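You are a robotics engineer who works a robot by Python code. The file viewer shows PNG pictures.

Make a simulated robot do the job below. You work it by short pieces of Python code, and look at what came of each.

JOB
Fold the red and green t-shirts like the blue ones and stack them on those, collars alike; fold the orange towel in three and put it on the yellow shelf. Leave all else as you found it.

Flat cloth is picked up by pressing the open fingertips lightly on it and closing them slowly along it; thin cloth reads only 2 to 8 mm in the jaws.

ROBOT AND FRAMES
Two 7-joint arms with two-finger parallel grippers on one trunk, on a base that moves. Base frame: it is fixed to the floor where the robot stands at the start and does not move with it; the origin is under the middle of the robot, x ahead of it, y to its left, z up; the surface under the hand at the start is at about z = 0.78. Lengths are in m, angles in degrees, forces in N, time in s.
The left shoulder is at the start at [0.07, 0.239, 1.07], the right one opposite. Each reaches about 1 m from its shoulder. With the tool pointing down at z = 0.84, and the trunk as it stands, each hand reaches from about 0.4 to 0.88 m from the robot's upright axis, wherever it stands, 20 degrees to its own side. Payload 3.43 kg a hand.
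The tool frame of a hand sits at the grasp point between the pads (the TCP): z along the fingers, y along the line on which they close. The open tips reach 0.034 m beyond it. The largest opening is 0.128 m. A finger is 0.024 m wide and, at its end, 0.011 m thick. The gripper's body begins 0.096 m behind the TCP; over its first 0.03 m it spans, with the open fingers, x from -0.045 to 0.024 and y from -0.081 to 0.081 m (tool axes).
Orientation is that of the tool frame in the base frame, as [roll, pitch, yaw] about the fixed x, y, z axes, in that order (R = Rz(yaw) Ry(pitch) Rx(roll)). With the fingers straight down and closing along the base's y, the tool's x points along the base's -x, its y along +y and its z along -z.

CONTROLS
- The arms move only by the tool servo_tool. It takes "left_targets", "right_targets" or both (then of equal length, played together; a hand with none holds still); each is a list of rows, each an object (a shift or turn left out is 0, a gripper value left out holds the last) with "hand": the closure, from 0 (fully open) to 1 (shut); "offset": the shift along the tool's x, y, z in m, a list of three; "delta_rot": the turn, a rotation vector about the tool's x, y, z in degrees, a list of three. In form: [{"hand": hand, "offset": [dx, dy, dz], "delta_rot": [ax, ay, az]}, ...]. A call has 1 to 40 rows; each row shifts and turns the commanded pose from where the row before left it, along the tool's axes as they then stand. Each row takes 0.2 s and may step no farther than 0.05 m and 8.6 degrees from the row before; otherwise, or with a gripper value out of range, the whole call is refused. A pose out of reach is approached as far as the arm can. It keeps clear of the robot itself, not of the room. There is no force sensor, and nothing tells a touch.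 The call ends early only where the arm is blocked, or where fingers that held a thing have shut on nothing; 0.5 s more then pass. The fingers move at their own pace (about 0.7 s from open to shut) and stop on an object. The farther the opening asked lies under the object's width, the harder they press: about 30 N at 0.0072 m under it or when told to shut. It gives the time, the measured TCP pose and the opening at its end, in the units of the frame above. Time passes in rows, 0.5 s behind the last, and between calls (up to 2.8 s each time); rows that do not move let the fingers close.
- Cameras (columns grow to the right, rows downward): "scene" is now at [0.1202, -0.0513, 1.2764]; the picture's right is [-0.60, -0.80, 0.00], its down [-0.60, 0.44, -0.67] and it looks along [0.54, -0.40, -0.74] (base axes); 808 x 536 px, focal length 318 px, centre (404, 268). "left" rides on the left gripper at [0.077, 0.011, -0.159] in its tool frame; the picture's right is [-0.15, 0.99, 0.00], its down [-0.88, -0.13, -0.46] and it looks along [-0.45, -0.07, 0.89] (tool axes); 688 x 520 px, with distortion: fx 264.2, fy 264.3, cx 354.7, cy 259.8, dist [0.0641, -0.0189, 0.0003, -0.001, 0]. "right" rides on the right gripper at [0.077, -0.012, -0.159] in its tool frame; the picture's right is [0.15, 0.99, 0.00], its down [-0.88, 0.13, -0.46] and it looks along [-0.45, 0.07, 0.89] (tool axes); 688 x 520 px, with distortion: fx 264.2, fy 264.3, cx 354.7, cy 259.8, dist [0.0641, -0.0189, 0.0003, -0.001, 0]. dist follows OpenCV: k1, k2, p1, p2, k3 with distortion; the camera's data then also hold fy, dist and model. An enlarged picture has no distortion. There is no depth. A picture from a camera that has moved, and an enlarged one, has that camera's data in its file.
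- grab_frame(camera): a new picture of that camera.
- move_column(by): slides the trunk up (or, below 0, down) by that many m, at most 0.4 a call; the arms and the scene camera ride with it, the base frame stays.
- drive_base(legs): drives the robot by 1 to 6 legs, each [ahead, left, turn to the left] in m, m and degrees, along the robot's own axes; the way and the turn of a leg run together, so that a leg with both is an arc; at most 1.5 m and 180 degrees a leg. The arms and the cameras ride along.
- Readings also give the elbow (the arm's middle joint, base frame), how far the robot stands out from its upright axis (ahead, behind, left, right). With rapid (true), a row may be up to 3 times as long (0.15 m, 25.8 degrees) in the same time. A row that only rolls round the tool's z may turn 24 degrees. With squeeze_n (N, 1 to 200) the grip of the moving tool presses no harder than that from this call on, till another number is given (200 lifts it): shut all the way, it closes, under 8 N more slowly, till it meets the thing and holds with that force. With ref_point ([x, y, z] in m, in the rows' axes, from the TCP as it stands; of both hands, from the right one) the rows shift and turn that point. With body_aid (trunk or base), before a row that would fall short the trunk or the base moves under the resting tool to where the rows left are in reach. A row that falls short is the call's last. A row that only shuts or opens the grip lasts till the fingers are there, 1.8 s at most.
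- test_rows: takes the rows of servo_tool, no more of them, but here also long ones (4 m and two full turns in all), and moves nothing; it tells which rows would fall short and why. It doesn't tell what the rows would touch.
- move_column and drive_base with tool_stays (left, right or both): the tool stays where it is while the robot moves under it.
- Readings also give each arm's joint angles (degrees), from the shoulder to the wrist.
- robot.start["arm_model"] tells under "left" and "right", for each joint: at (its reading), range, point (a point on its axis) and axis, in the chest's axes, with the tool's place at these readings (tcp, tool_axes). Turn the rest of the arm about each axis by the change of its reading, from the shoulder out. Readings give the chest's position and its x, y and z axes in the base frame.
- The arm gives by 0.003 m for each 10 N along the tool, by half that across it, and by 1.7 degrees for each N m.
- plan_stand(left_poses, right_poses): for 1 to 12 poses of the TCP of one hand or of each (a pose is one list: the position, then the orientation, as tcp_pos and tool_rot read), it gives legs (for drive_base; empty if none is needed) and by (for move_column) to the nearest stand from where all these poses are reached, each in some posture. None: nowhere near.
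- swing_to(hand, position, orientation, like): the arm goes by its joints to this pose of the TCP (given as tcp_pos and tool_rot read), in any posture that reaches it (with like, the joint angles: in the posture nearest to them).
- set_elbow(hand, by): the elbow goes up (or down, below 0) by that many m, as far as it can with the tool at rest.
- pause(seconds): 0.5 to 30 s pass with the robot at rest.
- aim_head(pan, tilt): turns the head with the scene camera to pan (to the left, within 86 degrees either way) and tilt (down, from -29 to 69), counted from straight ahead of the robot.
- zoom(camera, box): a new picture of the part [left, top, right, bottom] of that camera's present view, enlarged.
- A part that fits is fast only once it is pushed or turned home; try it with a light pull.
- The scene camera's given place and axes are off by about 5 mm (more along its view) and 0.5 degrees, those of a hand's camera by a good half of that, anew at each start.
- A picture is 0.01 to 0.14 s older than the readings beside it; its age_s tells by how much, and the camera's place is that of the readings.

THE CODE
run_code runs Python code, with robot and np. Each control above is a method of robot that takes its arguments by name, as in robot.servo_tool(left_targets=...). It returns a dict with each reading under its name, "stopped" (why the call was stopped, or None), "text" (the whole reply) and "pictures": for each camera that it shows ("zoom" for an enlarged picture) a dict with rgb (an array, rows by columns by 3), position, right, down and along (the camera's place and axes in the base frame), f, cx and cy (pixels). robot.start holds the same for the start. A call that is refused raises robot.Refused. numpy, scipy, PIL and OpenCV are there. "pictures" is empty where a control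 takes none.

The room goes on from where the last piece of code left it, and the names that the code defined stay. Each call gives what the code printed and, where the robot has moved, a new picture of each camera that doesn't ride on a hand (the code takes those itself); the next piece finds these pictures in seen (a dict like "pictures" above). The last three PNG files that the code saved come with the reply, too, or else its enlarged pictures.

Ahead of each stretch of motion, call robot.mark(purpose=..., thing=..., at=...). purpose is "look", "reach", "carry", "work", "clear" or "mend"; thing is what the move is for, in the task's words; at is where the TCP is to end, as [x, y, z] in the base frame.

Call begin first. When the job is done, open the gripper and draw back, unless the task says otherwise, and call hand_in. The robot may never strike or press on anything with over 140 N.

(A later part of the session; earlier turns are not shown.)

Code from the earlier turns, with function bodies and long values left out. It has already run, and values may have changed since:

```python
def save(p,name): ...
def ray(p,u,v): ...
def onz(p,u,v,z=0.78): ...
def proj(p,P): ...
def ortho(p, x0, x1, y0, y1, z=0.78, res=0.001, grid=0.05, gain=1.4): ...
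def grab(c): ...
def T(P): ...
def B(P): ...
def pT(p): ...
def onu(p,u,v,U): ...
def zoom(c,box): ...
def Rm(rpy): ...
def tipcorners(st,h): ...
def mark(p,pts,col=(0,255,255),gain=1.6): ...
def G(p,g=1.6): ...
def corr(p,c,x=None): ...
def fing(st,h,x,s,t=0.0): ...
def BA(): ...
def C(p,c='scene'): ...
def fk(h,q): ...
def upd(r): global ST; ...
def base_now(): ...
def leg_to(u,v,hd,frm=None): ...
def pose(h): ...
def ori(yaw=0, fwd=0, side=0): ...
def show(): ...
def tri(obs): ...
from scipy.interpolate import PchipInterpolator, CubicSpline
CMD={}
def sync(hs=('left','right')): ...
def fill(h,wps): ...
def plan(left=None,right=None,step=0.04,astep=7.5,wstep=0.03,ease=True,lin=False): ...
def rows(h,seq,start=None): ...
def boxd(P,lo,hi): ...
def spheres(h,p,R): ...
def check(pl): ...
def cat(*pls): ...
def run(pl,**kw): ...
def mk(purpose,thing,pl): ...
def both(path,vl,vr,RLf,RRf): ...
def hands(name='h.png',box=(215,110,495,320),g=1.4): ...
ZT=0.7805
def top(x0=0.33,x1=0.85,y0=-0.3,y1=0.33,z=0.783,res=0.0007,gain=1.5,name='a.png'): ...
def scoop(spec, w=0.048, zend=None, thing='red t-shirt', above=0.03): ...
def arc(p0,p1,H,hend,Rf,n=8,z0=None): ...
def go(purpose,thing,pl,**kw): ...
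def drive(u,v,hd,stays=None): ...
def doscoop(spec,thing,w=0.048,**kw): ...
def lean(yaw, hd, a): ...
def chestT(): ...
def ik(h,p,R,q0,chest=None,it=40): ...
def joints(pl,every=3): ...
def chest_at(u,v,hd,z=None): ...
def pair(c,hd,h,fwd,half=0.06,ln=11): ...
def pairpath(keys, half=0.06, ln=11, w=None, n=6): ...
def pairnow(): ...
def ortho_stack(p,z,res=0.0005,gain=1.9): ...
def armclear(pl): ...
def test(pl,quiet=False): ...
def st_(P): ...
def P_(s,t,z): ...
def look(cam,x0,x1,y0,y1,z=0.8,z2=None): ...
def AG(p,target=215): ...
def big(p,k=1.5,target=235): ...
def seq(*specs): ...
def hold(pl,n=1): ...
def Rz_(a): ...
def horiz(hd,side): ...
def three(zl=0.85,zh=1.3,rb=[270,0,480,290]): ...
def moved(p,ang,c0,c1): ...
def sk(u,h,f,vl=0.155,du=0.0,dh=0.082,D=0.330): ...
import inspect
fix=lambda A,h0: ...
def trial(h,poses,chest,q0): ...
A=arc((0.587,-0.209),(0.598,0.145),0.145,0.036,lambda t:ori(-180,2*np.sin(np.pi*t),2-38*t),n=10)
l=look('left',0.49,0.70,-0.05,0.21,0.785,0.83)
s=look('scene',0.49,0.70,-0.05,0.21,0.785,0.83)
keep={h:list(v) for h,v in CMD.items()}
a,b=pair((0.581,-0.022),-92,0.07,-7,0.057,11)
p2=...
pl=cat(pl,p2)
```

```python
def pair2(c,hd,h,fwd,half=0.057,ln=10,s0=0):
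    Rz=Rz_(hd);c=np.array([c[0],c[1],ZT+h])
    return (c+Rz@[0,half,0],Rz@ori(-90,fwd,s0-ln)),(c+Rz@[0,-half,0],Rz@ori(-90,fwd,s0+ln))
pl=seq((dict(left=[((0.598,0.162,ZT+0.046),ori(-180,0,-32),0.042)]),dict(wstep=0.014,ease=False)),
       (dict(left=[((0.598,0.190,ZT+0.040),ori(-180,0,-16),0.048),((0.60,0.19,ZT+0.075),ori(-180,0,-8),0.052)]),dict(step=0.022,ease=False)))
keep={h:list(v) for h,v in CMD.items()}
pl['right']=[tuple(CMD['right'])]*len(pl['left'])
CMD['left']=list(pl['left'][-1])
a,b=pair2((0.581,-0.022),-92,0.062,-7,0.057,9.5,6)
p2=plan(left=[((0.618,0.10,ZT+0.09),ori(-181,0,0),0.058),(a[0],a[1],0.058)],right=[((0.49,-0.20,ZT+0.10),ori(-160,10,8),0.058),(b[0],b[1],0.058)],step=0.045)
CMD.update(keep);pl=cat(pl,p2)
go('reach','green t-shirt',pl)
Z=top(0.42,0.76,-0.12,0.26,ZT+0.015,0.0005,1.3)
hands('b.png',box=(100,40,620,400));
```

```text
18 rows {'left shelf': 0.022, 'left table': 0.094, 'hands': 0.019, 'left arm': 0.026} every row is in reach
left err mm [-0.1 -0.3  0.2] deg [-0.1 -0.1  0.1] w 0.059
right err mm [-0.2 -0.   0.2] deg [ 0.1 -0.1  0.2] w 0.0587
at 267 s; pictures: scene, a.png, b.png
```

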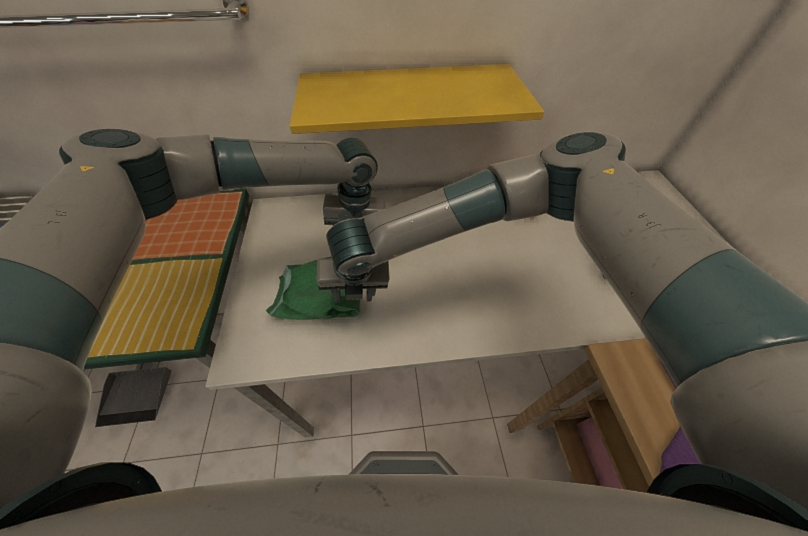

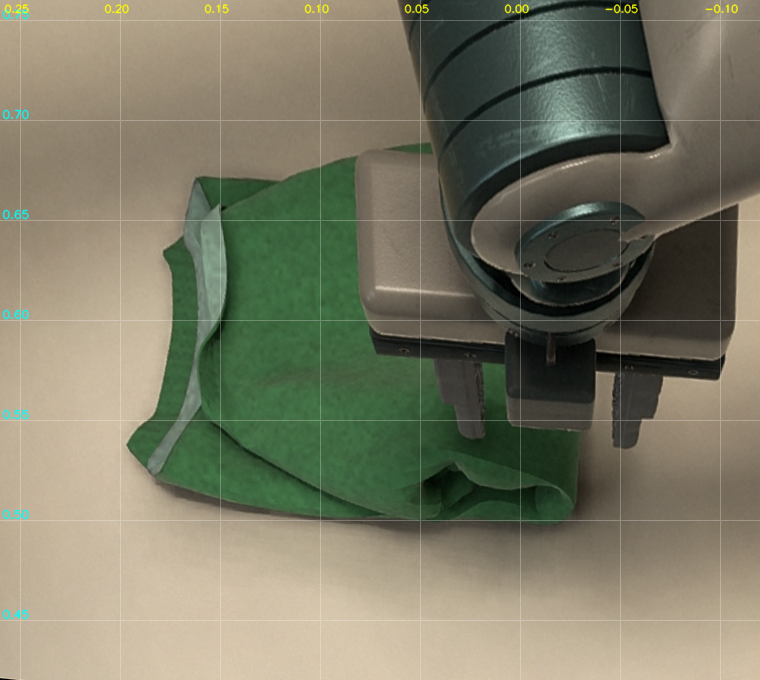

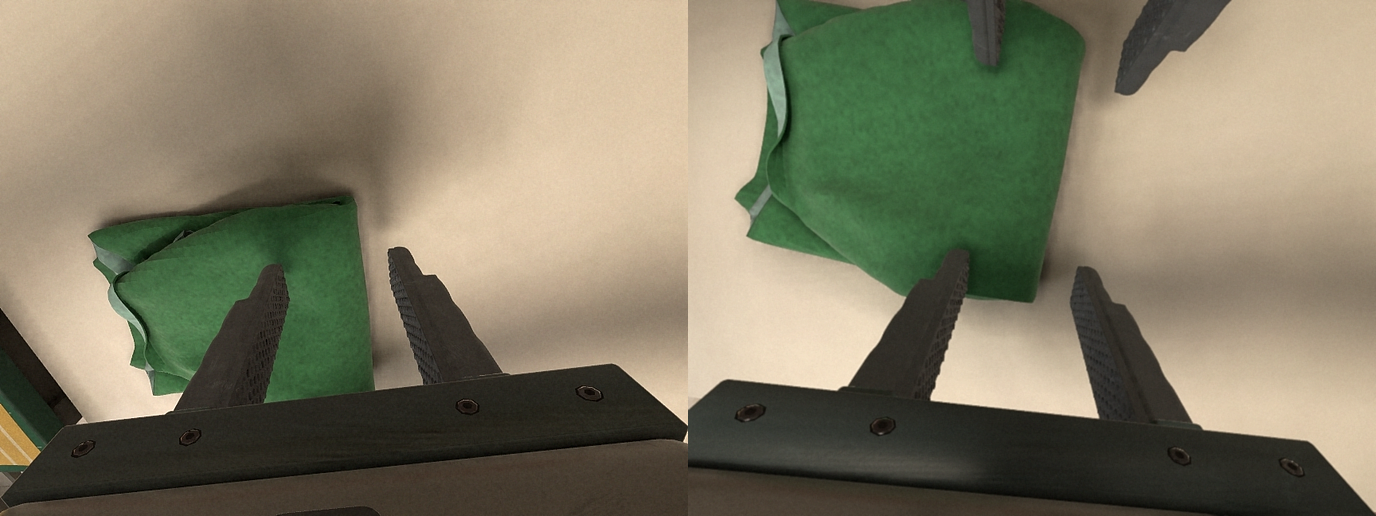

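```python
l=look('left',0.48,0.70,-0.07,0.21,0.785,0.82);r=look('right',0.48,0.70,-0.07,0.21,0.785,0.82)
save(np.hstack([ortho(l,0.46,0.72,-0.07,0.22,0.797,0.0005,gain=1.4),ortho(r,0.46,0.72,-0.07,0.22,0.797,0.0005,gain=1.4)]),'a.png')
```

```text
at 267 s; pictures: a.png
```

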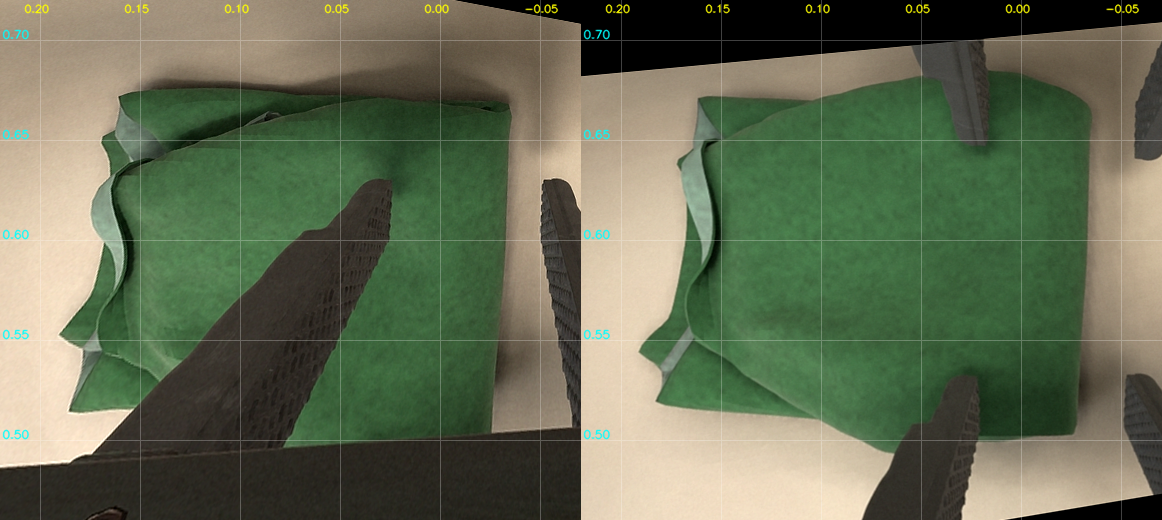

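```python
a,b=pair2((0.585,0.007),-92.8,0.0,-7,0.057,9.5,5);dn=(np.cos(np.radians(87.2)),np.sin(np.radians(87.2)))
doscoop({'left':(a[0][:2],dn,a[1],0.7860),'right':(b[0][:2],dn,b[1],0.7870)},'green t-shirt',w=0.058,zend=0.7852,above=0.035)
hands('b.png',box=(100,40,620,400));
```

```text
13 rows {'left shelf': 0.028, 'hands': 0.02, 'left arm': 0.026} every row is in reach
left err mm [ 0.  -1.9  2.8] deg [ 0.   0.1 -0.3] w 0.0083
right err mm [-1.  -1.1  3.1] deg [-0.  -0.4 -0. ] w 0.0075
at 270 s; pictures: scene, b.png
```

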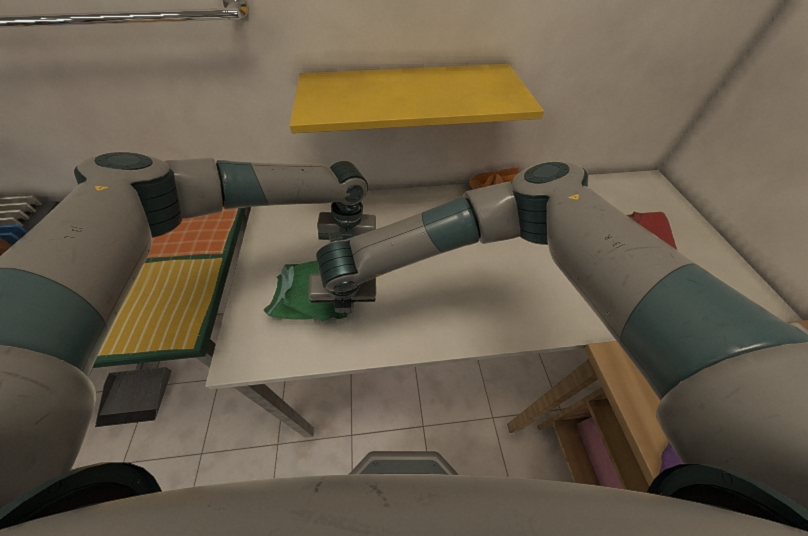

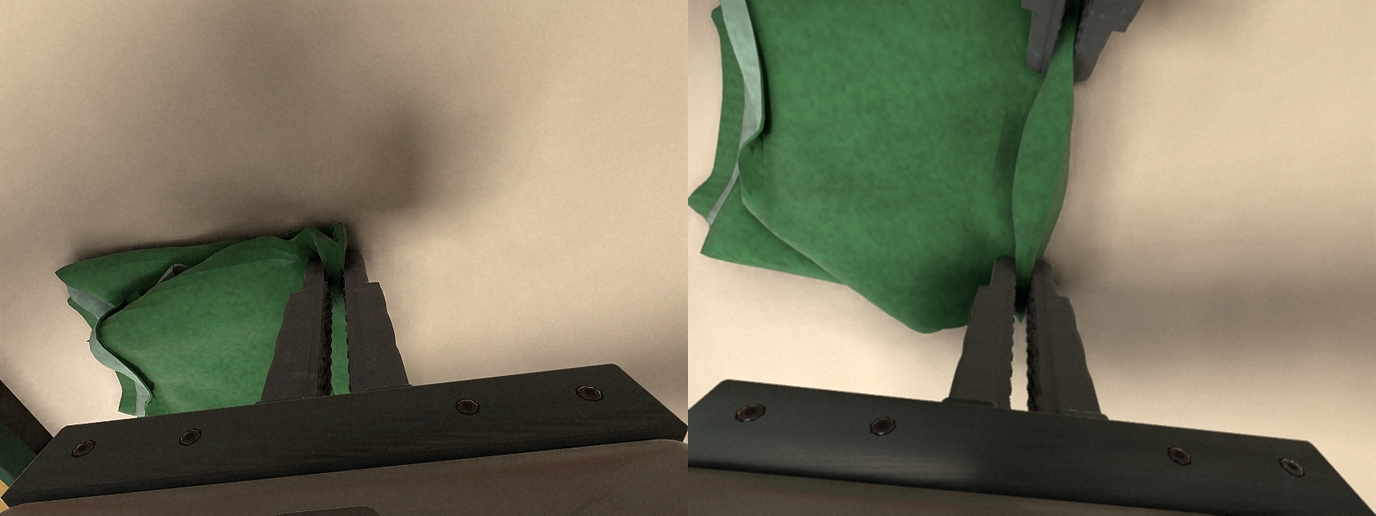

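```python
def pairpath2(keys,half=0.057,ln=9.5,w=None,n=6):
    K=np.array(keys,float);d=np.r_[0,np.cumsum(np.linalg.norm(np.diff(K[:,[0,1,3]],axis=0),axis=1)+0.002*abs(np.diff(K[:,2]))+1e-4)]
    f=PchipInterpolator(d,K);L=[];R=[]
    for k in f(np.linspace(0,d[-1],n*(len(K)-1)+1)[1:]):
        a,b=pair2(k[:2],k[2],k[3],k[4],half,ln,k[5]);L.append((a[0],a[1],w));R.append((b[0],b[1],w))
    return dict(left=L,right=R)
k0,hf=pairnow();print(k0,hf)
keys=[(k0[0],k0[1],k0[2],k0[3],-7,5),(0.572,0.012,-92,0.06,-4,6),(0.545,0.02,-88,0.15,0,6),(0.52,-0.01,-68,0.24,4,3),(0.51,-0.09,-14,0.29,14,0)]
pl=plan(**pairpath2(keys),step=0.03,astep=6.5)
print(test(pl));joints(pl,4)
```

```text
(np.float64(0.5848534506906131), np.float64(0.0040035815879756985), np.float64(-92.8), np.float64(0.0047000000000000375), np.float64(-7.021429656572661)) 0.05699999999999999
19 rows {'left shelf': -0.001, 'hands': 0.017, 'left arm': 0.033} every row is in reach
False
left 0 [0.64 0.   0.8 ] [  79.   24. -104.   83.   83.  -78. -116.] err 0.000 elb [0.51 0.25 1.18]
left 4 [0.61 0.02 0.91] [  87.   34.  -99.   99.   89.  -82. -108.] err 0.000 elb [0.49 0.32 1.24]
left 8 [0.58 0.01 1.01] [ 93.  38. -93. 107.  98. -85. -87.] err 0.000 elb [0.48 0.35 1.29]
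left 12 [ 0.56 -0.    1.05] [ 96.  42. -91. 115.  98. -80. -58.] err 0.000 elb [0.46 0.38 1.31]
left 16 [ 0.53 -0.02  1.07] [ 99.  42. -91. 125.  90. -77. -21.] err 0.000 elb [0.46 0.37 1.32]
left 18 [ 0.52 -0.03  1.07] [100.  40. -92. 129.  86. -78.  -6.] err 0.000 elb [0.47 0.36 1.33]
right 0 [0.52 0.01 0.8 ] [  76.    0. -109.   98. -123.   71.  103.] err 0.000 elb [ 0.46 -0.34  1.16]
right 4 [0.49 0.02 0.91] [  86.   -3. -102.  107. -112.   83.  106.] err 0.000 elb [ 0.47 -0.31  1.24]
right 8 [ 0.47 -0.02  1.01] [  96.    2.  -95.  116. -100.   86.   90.] err 0.000 elb [ 0.47 -0.36  1.31]
right 12 [ 0.47 -0.08  1.05] [100.  11. -93. 122. -95.  86.  63.] err 0.000 elb [ 0.46 -0.42  1.35]
right 16 [ 0.49 -0.13  1.07] [102.  20. -92. 126. -96.  83.  34.] err 0.000 elb [ 0.43 -0.49  1.35]
right 18 [ 0.5  -0.15  1.07] [101.  24. -93. 127. -97.  82.  23.] err 0.000 elb [ 0.42 -0.51  1.35]
at 270 s; pictures: scene
```

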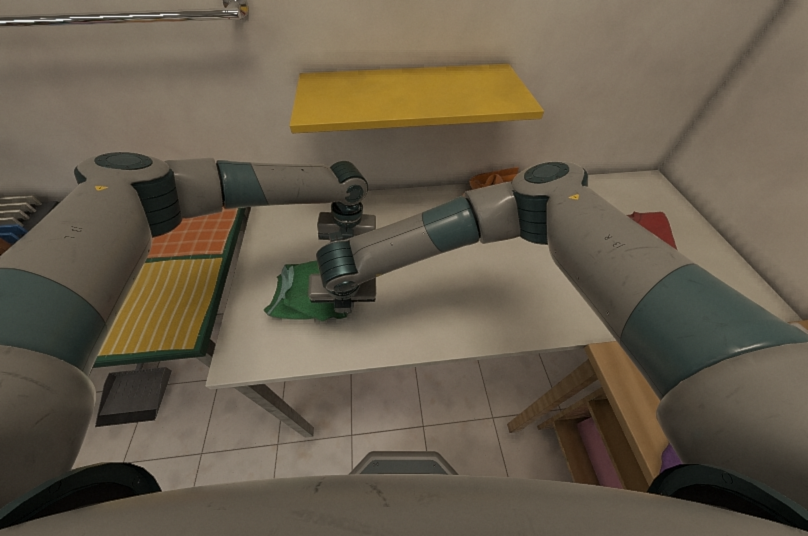

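```python
keys=[(k0[0],k0[1],k0[2],k0[3],-7,5),(0.568,0.012,-92,0.06,-4,8),(0.535,0.02,-88,0.15,0,9),(0.52,-0.01,-68,0.24,4,4),(0.52,-0.09,-14,0.29,14,0)]
pl=plan(**pairpath2(keys),step=0.03,astep=6.5)
go('carry','green t-shirt',pl)
s=look('scene',0.48,0.58,-0.22,0.04,0.84,1.09);save(AG(s),'a.png')
hands('b.png',box=(100,40,620,400));
```

```text
19 rows {'left shelf': 0.018, 'hands': 0.017, 'left arm': 0.04} every row is in reach
left err mm [-0.5  0.5  0.6] deg [-0.1  0.1 -0.1] w 0.0075
right err mm [-0.9 -0.4  0.4] deg [-0.  -0.  -0.1] w 0.0067
at 276 s; pictures: scene, a.png, b.png
```

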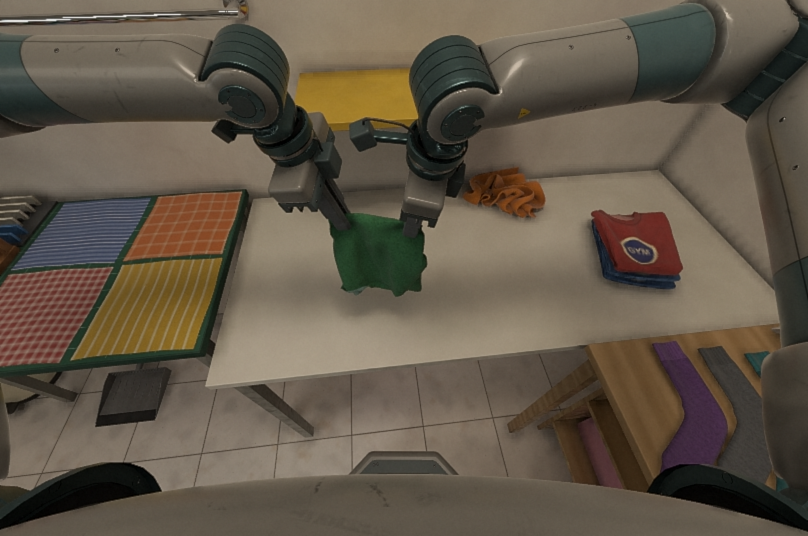

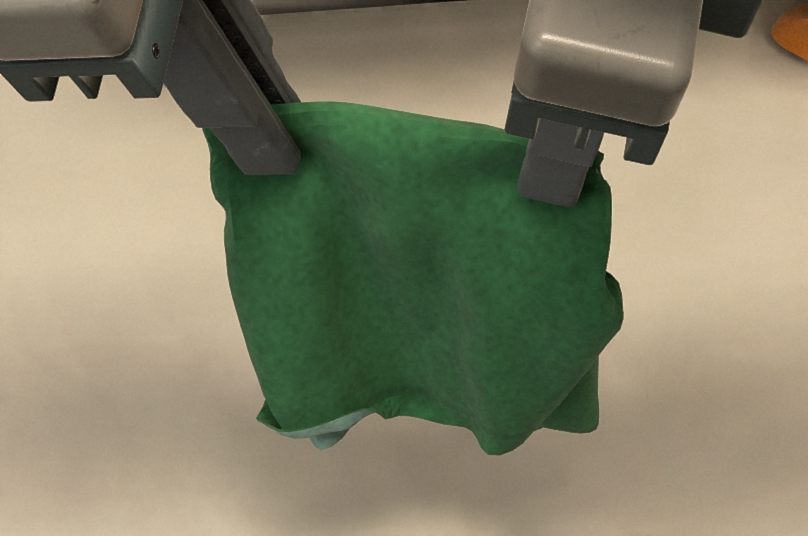

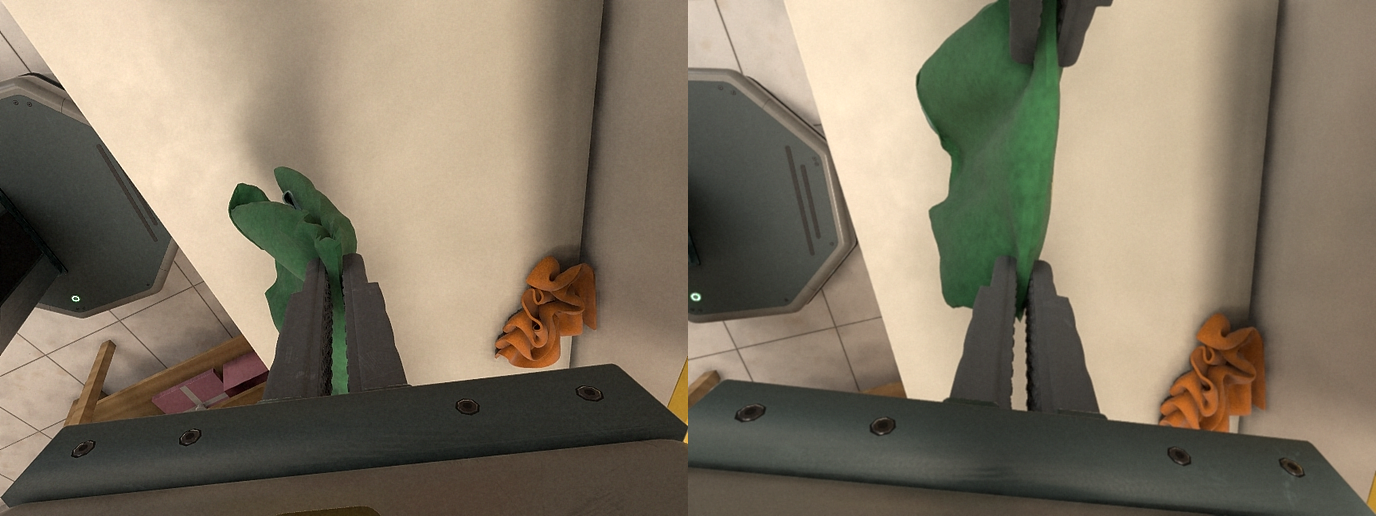

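```python
l=C(zoom('left',(225,135,405,271)),'left');r=C(zoom('right',(220,20,440,290)),'right')
save(AG(l),'a.png');save(AG(r),'b.png')
s=look('scene',0.46,0.56,-0.20,0.02,0.85,0.96);save(AG(s),'c.png')
```

```text
at 276 s; pictures: a.png, b.png, c.png
```

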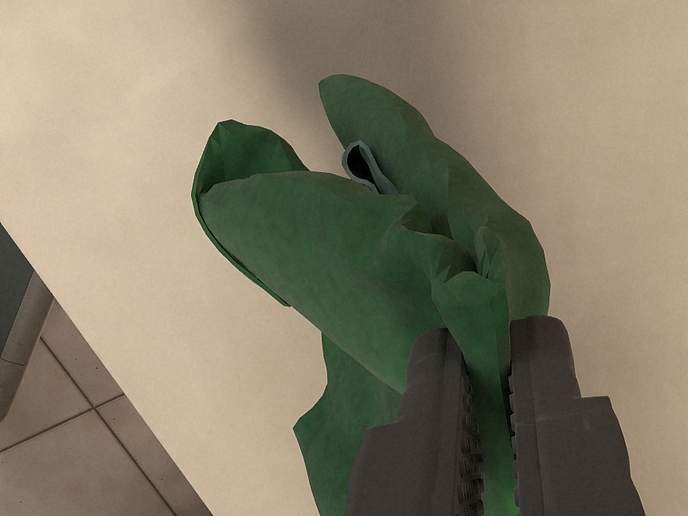

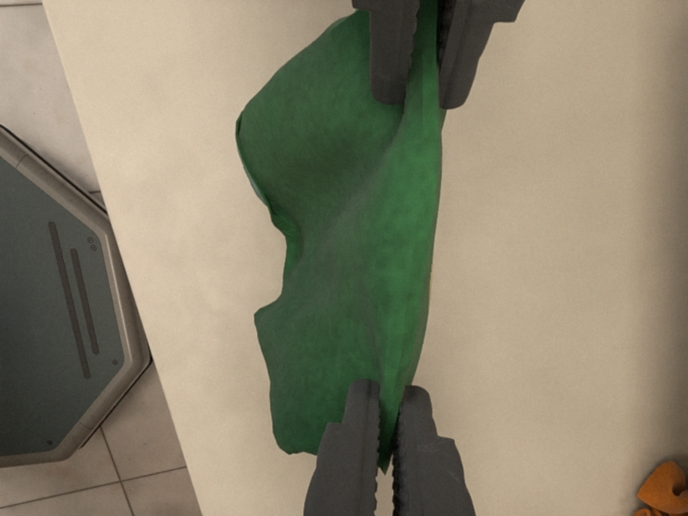

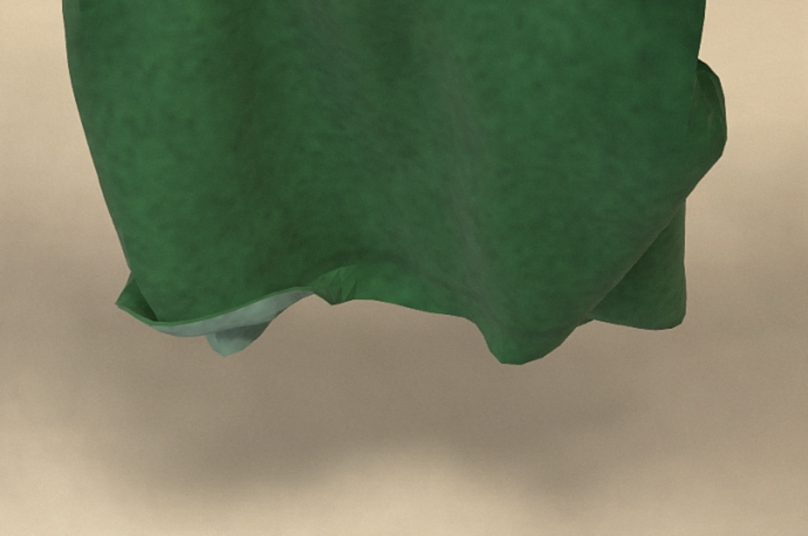

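```python
robot.mark(purpose='carry',thing='green t-shirt',at=B([0.76,-0.76,ZT+0.30]).round(3).tolist())
drive(0.09,-0.205,-34)
show()
k0,hf=pairnow();print(k0,hf)
def ks(s,h,fwd,t=0,hd=-14): 
    p=P_(s,t,0);return (p[0],p[1],hd,h,fwd,0)
keys=[(*k0,0),(0.64,-0.66,-24,0.30,24,0),ks(0.238,0.275,30)]
pl=plan(**pairpath2(keys,half=hf),step=0.035,astep=6.5)
print(test(pl));joints(pl,4)
```

```text
base [  0.0922  -0.2041 -33.9   ]
t 278.2 base [  0.0922  -0.2041 -33.9   ] chest z 1.2708 head [-0.1, 52.0]
left tcp [ 0.5816 -0.3995  1.1035] tip [ 0.5841 -0.4091  1.071 ] z [ 0.07 -0.28 -0.96] x [ 0.65  0.74 -0.17] w 0.0075 q [99.4, 40.1, -90.7, 127.7, 86.5, -78.3, -7.6] elb [ 0.71 -0.03  1.33]
right tcp [ 0.4974 -0.4932  1.1036] tip [ 0.5071 -0.4947  1.0711] z [ 0.29 -0.04 -0.96] x [0.66 0.74 0.16] w 0.0067 q [101.7, 23.4, -92.5, 125.6, -96.8, 81.7, 22.2] elb [ 0.27 -0.78  1.35]
(np.float64(0.5456027656472378), np.float64(-0.4518601514321273), np.float64(-41.940846879938334), np.float64(0.2905124873125362), np.float64(14.143589165807576)) 0.0575475549020748
14 rows {'hands': 0.01} every row is in reach
True
left 0 [ 0.59 -0.42  1.07] [ 99.  38. -91. 125.  85. -78.  -6.] err 0.000 elb [ 0.71 -0.04  1.33]
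left 4 [ 0.63 -0.54  1.08] [ 99.  24. -93. 109.  77. -79.   3.] err 0.000 elb [ 0.7  -0.14  1.33]
left 8 [ 0.68 -0.64  1.08] [ 98.  11. -95.  86.  72. -78.   2.] err 0.000 elb [ 0.66 -0.24  1.33]
left 12 [ 0.76 -0.74  1.06] [ 94.  -5. -96.  49.  70. -72.  -9.] err 0.000 elb [ 0.6  -0.34  1.3 ]
left 13 [ 0.77 -0.75  1.06] [ 93.  -8. -96.  43.  70. -71. -12.] err 0.000 elb [ 0.58 -0.35  1.29]
right 0 [ 0.51 -0.51  1.07] [101.  26. -93. 124. -97.  81.  17.] err 0.000 elb [ 0.26 -0.79  1.35]
right 4 [ 0.57 -0.64  1.08] [ 99.  35. -93. 112. -99.  74. -14.] err 0.000 elb [ 0.2  -0.83  1.33]
right 8 [ 0.64 -0.75  1.08] [ 96.  36. -92.  90. -96.  66. -45.] err 0.000 elb [ 0.19 -0.83  1.31]
right 12 [ 0.73 -0.86  1.06] [ 91.  26. -88.  55. -87.  61. -79.] err 0.000 elb [ 0.26 -0.8   1.28]
right 13 [ 0.74 -0.87  1.06] [ 90.  24. -87.  49. -85.  61. -84.] err 0.000 elb [ 0.27 -0.79  1.27]
at 278 s; pictures: scene
```

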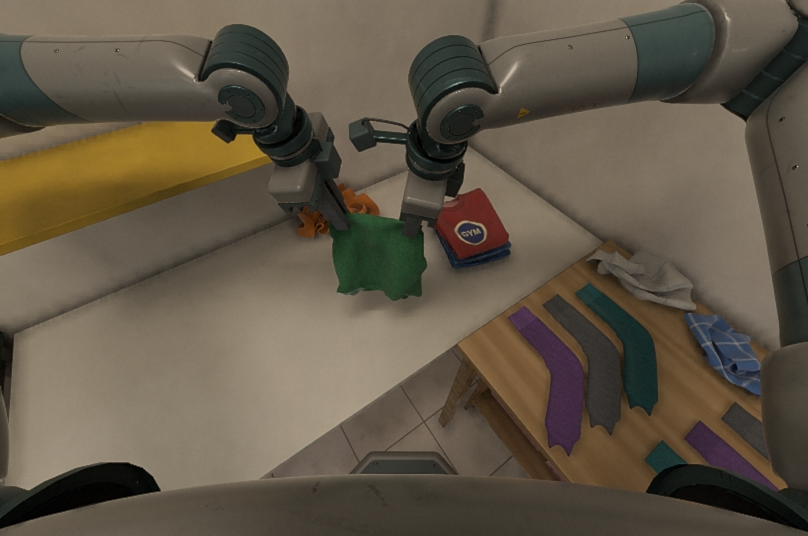

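```python
s=look('scene',0.46,0.62,-0.54,-0.36,0.85,1.08);save(AG(s),'a.png')
l=C(zoom('left',(205,125,405,276)),'left');save(AG(l),'b.png')
st=look('scene',0.46,0.80,-0.93,-0.62,0.80,0.85);save(ortho_stack(st,0.84),'c.png')
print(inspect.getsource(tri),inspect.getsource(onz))
```

```text
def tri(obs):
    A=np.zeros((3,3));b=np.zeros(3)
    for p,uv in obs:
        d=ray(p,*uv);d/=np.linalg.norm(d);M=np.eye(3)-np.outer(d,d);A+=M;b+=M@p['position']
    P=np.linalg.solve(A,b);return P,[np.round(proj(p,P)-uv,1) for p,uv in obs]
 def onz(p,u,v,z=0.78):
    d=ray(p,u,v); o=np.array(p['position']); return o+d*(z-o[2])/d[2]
at 280 s; pictures: a.png, b.png, c.png
```

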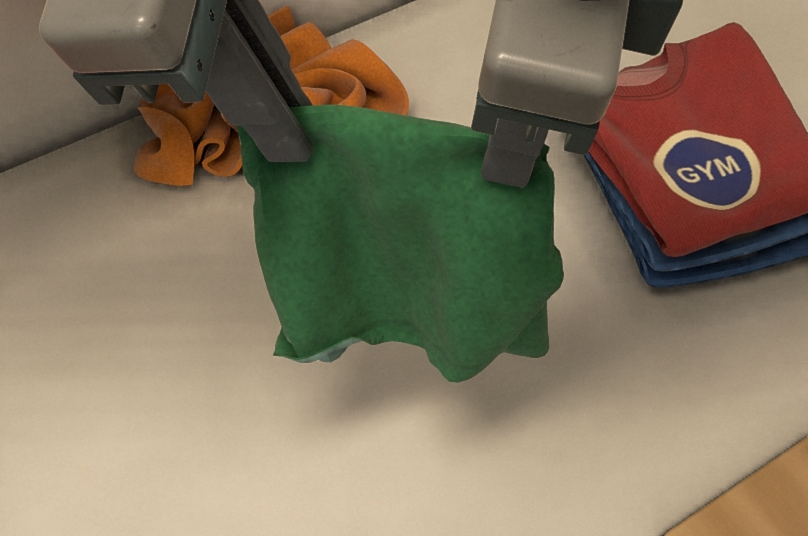

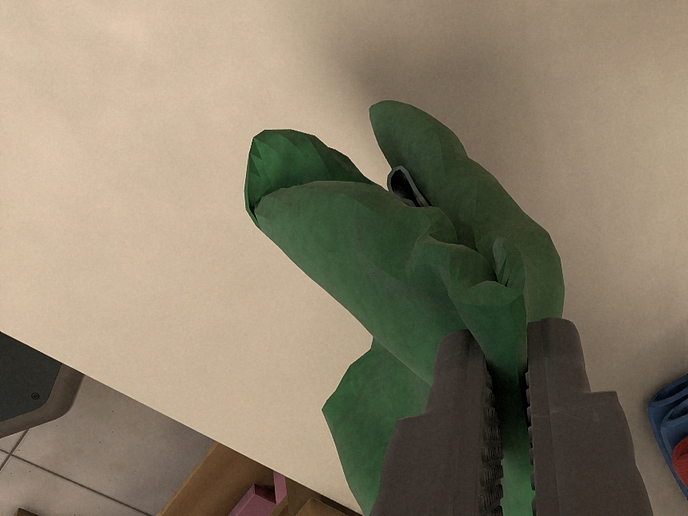

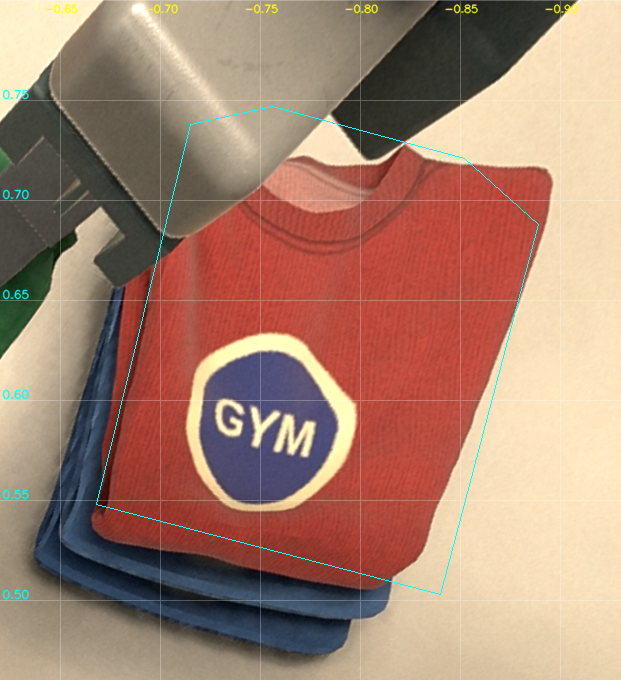

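```python
keys=[(*k0,0),(0.64,-0.66,-24,0.30,24,0),ks(0.238,0.272,30)]
pl=plan(**pairpath2(keys,half=hf,ln=10),step=0.033,astep=6.5)
go('carry','green t-shirt',pl)
s=look('scene',0.50,0.80,-0.93,-0.66,0.80,1.06);save(AG(s),'a.png')
l=C(zoom('left',(130,90,450,330)),'left');save(AG(l),'b.png')
```

```text
15 rows {'hands': 0.013} every row is in reach
left err mm [ 0.2 -0.5 -1. ] deg [ 0.1  0.1 -0.2] w 0.0075
right err mm [ 0.8 -0.2 -0.1] deg [ 0.3  0.1 -0.2] w 0.0067
at 285 s; pictures: scene, a.png, b.png
```

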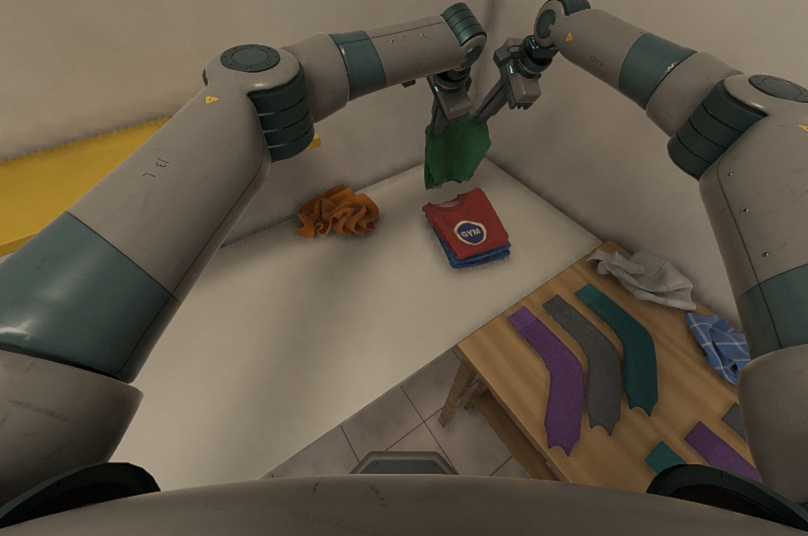

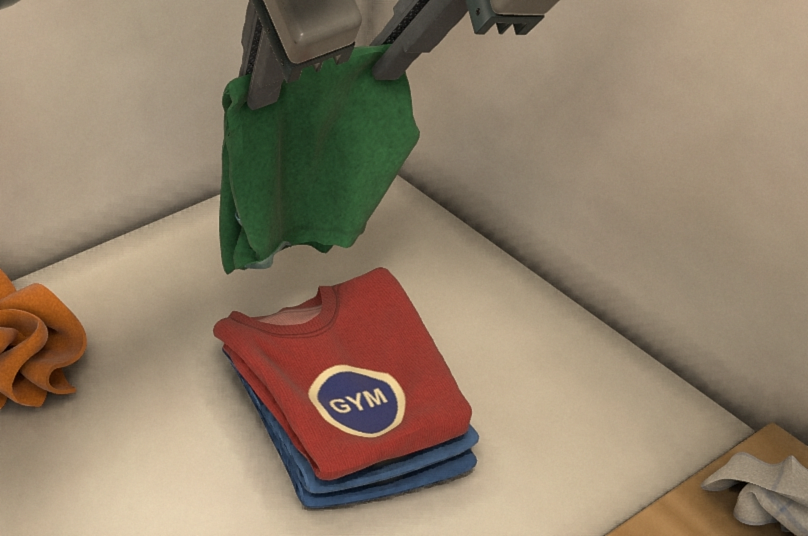

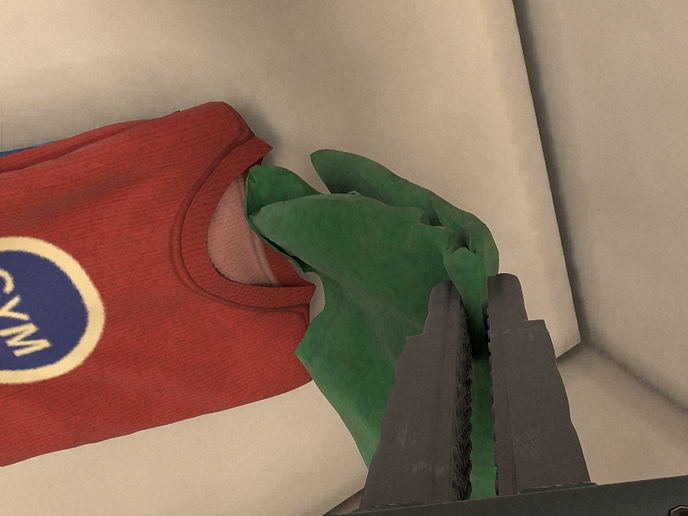

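```python
for a,b in [((228,273),(313,153)),((349,247),(296,350)),((240,250),(250,212)),((215,327),(225,103)),((321,286),(312,288))]:
    P,e=tri([(s,a),(l,b)]);print(st_(P),e)
print(st_(CMD['left'][0]),st_(CMD['right'][0]))
```

```text
[0.2393 0.0719 0.8635] [array([ 0.9, -0.2]), array([-0. , -1.7])]
[ 0.1929 -0.0276  0.9018] [array([-0.6,  0.4]), array([0.3, 1.1])]
[0.1882 0.0784 0.9338] [array([ 8.3, -2.8]), array([ -2.6, -17.7])]
[0.2045 0.0989 0.8315] [array([-0.,  0.]), array([0. , 0.1])]
[ 0.2252 -0.0261  0.8305] [array([ 0.7, -0.3]), array([-0.2, -1.1])]
[0.238  0.0575 1.0525] [ 0.238  -0.0575  1.0525]
at 285 s; pictures: none, as the robot has not moved
```

```python
k0,hf=pairnow()
keys=[(*k0,0),ks(0.229,0.238,31,0.006),ks(0.196,0.205,34,0.008),ks(0.125,0.152,40,0.008),ks(0.075,0.122,43,0.008)]
pl=plan(**pairpath2(keys,half=hf,ln=10),step=0.022,astep=6.5)
go('carry','green t-shirt',pl)
s=look('scene',0.48,0.80,-0.93,-0.64,0.80,0.92);save(AG(s),'a.png')
l=C(zoom('left',(200,60,620,378)),'left');save(AG(l),'b.png')
r=C(zoom('right',(200,20,620,338)),'right');save(AG(r),'c.png')
```

```text
12 rows {'hands': 0.003, 'left arm': 0.096} every row is in reach
Traceback (most recent call last):
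  File "code116", line 5, in <module>
    go('carry','green t-shirt',pl)
    ~~^^^^^^^^^^^^^^^^^^^^^^^^^^^^
  File "code25", line 8, in go
    if not test(pl): raise RuntimeError('not run')
                     ^^^^^^^^^^^^^^^^^^^^^^^^^^^^^
RuntimeError: not run
at 286 s; pictures: scene
```

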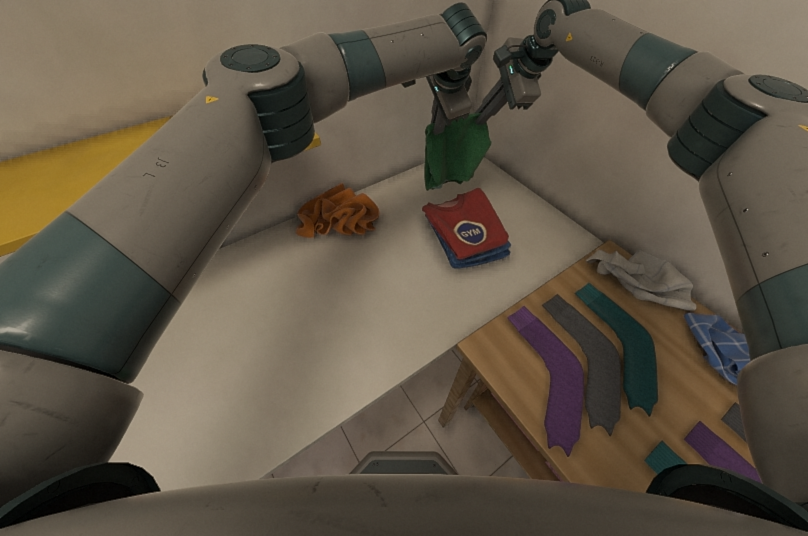

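```python
keys=[(*k0,0),ks(0.229,0.238,31,0.006),ks(0.196,0.205,33,0.008),ks(0.125,0.152,36,0.008),ks(0.075,0.122,38,0.008)]
pl=plan(**pairpath2(keys,half=hf,ln=11),step=0.022,astep=6.5)
go('carry','green t-shirt',pl)
s=look('scene',0.48,0.80,-0.93,-0.64,0.80,0.92);save(AG(s),'a.png')
l=C(zoom('left',(200,60,620,378)),'left');save(AG(l),'b.png')
r=C(zoom('right',(200,20,620,338)),'right');save(AG(r),'c.png')
```

```text
12 rows {'hands': 0.013, 'left arm': 0.089} every row is in reach
left err mm [-0.   0.7 -1.1] deg [0.1 0.2 0.2] w 0.0075
right err mm [ 0.1  0.8 -0.3] deg [0.2 0.1 0.2] w 0.0067
at 290 s; pictures: scene, a.png, b.png, c.png
```

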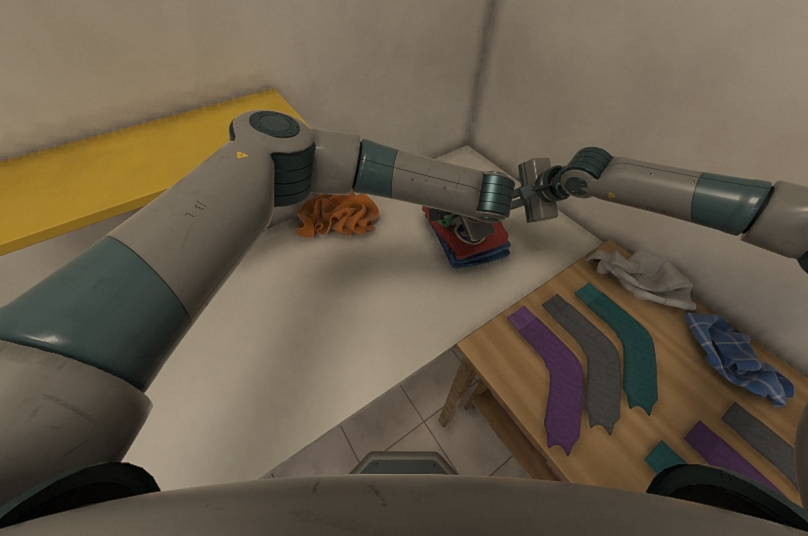

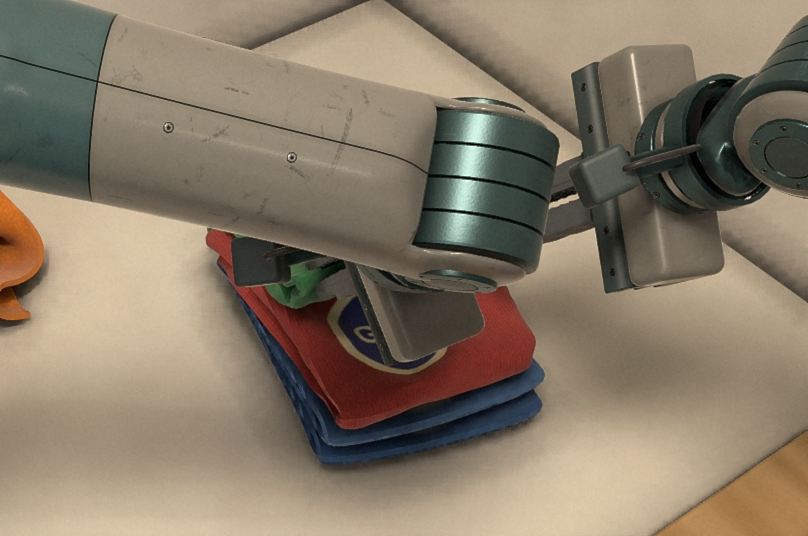

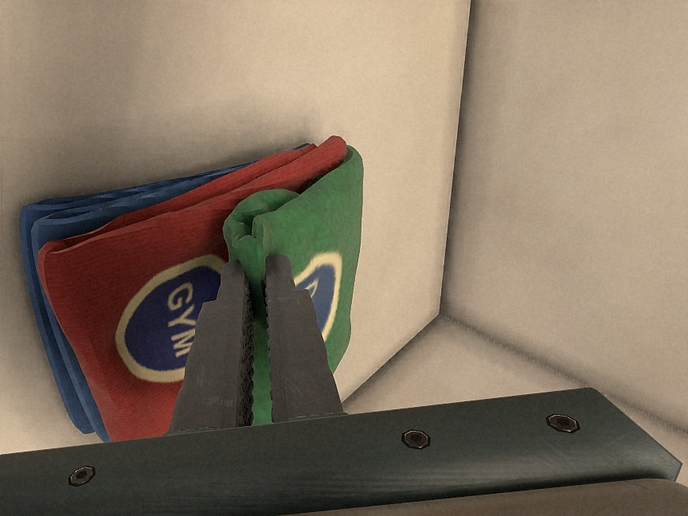

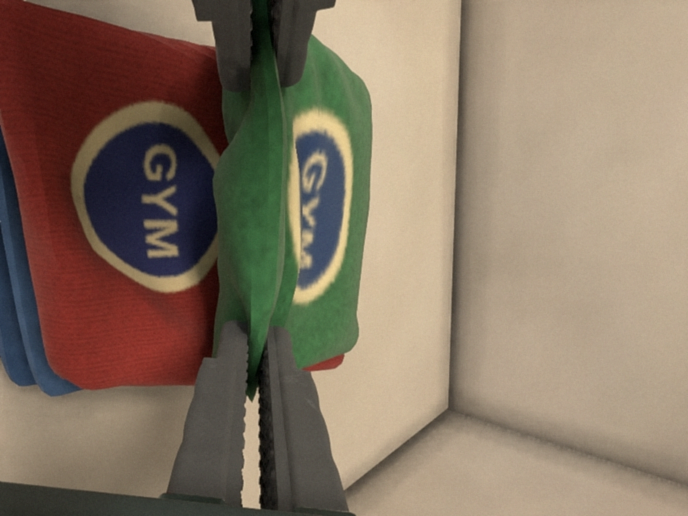

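```python
k0,hf=pairnow()
keys=[(*k0,0),ks(0.045,0.106,38,0.008),ks(0.020,0.094,38,0.008)]
pl=plan(**pairpath2(keys,half=hf,ln=11),step=0.016,astep=6.5)
go('carry','green t-shirt',pl)
s=look('scene',0.48,0.80,-0.93,-0.64,0.80,0.92);save(AG(s),'a.png')
l=C(zoom('left',(240,60,660,378)),'left');save(AG(l),'b.png')
r=C(zoom('right',(240,20,660,338)),'right');save(AG(r),'c.png')
```

```text
5 rows {'hands': 0.013, 'left arm': 0.094} every row is in reach
left err mm [ 0.5  0.3 -0.7] deg [ 0.1 -0.1  0. ] w 0.0075
right err mm [ 0.9  0.7 -0.2] deg [ 0.1 -0.2  0.3] w 0.0067
at 295 s; pictures: scene, a.png, b.png, c.png
```

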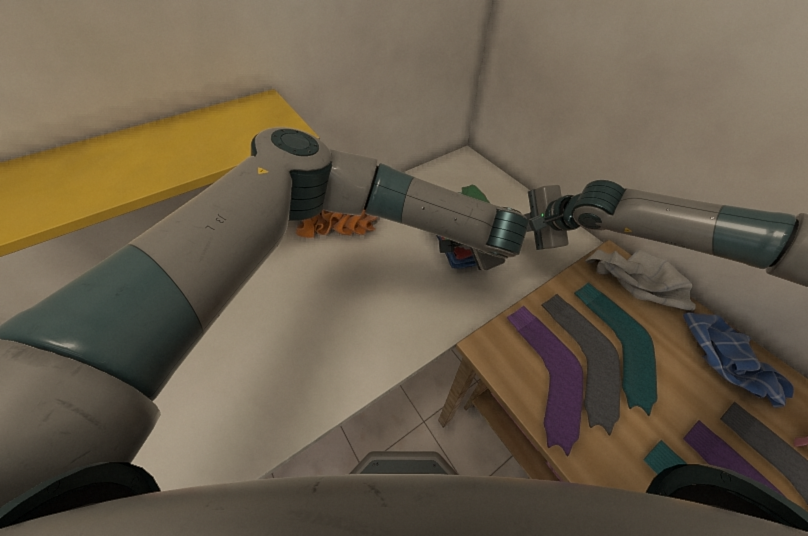

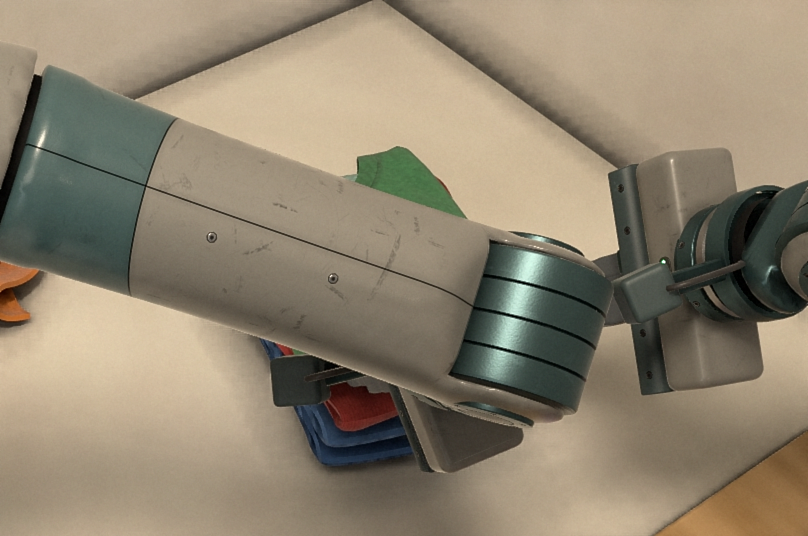

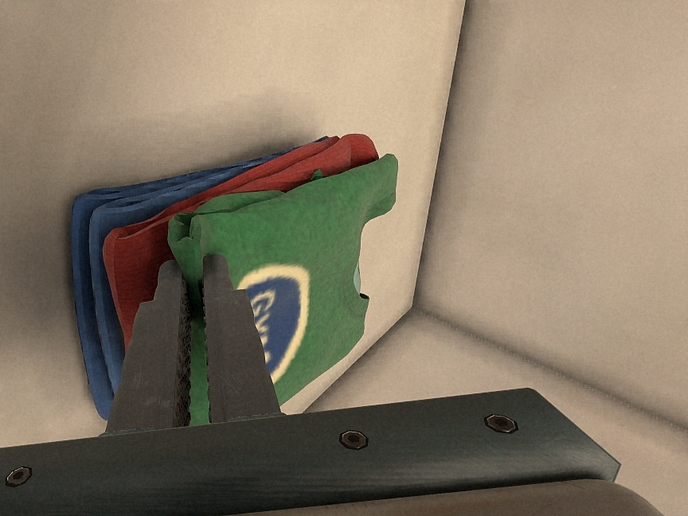

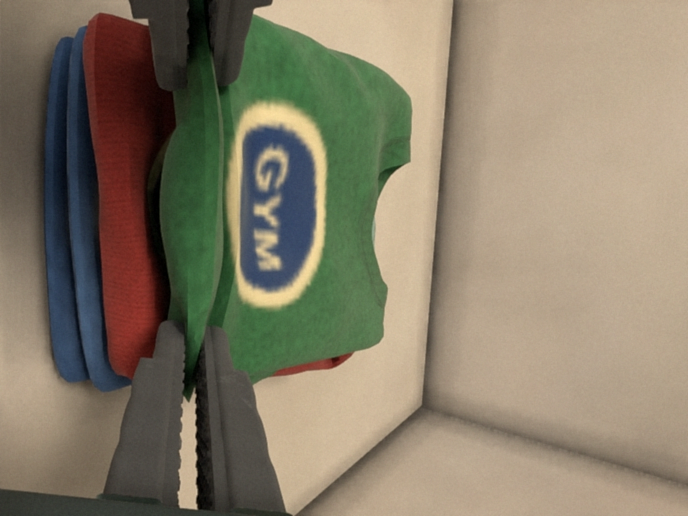

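```python
for nm,a,b in [('green collar R',(369,297),(386,285)),('green collar L',(388,212),(410,162)),('green shoulder L',(397,158),(410,100)),('green shoulder R',(364,335),(383,340)),('red spine L',(108,233),(97,14)),('logo far',(308,285),(326,195))]:
    P,e=tri([(l,a),(r,b)]);print(nm,st_(P),e)
for nm,a,b in [('collar R',(357,156),(386,285)),('shoulder R',(402,147),(383,340))]:
    P,e=tri([(s,a),(r,b)]);print(nm,st_(P),e)
```

```text
green collar R [ 0.2084 -0.0283  0.863 ] [array([1. , 0.2]), array([-1.2, -0. ])]
green collar L [0.1974 0.0497 0.8698] [array([3.8, 0.5]), array([-4.3,  0.2])]
green shoulder L [0.1987 0.0853 0.8647] [array([1.2, 0.1]), array([-1.3,  0.1])]
green shoulder R [ 0.2122 -0.0687  0.865 ] [array([1.4, 0.3]), array([-1.7, -0.1])]
red spine L [-0.0014  0.0843  0.835 ] [array([ 2.2, -0.1]), array([-2.6, -0.5])]
logo far [0.1145 0.0241 0.87  ] [array([2.1, 0.2]), array([-2.5, -0. ])]
collar R [ 0.2191 -0.0299  0.8595] [array([-0.8,  1.6]), array([1.4, 1.1])]
shoulder R [ 0.2164 -0.0685  0.8629] [array([ 1.2, -1.8]), array([-1.5, -1.6])]
at 295 s; pictures: none, as the robot has not moved
```

```python
k0,hf=pairnow()
def pp(s,h,fwd,w,t=0.008):
    a,b=pair2(P_(s,t,0)[:2],-14,h,fwd,hf,11,0);return (a[0],a[1],w),(b[0],b[1],w)
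def PP(*ks_): 
    X=[pp(*k) for k in ks_];return dict(left=[x[0] for x in X],right=[x[1] for x in X])
e=PP((-0.02,0.092,36,0.04),(-0.05,0.10,32,0.045))
e['left']+=[((0.47,-0.57,ZT+0.14),Rz_(-14)@ori(-90,25,-8),0.05),((0.52,-0.40,ZT+0.15),Rz_(-14)@ori(-85,22,-5),0.05)]
e['right']+=[((0.42,-0.78,ZT+0.13),Rz_(-14)@ori(-90,25,10),0.05),((0.38,-0.76,ZT+0.16),Rz_(-14)@ori(-90,18,8),0.05)]
pl=seq((PP((0.019,0.084,38,None)),dict(step=0.01,ease=False)),(PP((0.008,0.090,38,0.036)),dict(wstep=0.012,ease=False)),(e,dict(step=0.03)))
go('clear','green t-shirt',pl)
st=look('scene',0.46,0.80,-0.93,-0.62,0.80,0.87);save(AG(st),'a.png');save(ortho_stack(st,0.862),'b.png')
```

```text
18 rows {'hands': 0.013, 'left arm': 0.034} every row is in reach
left err mm [ 0.3 -0.4 -0.5] deg [ 0.1 -0.1 -0.1] w 0.0488
right err mm [ 0.2 -0.1 -0.1] deg [ 0.1 -0.2  0.2] w 0.0493
at 300 s; pictures: scene, a.png, b.png
```

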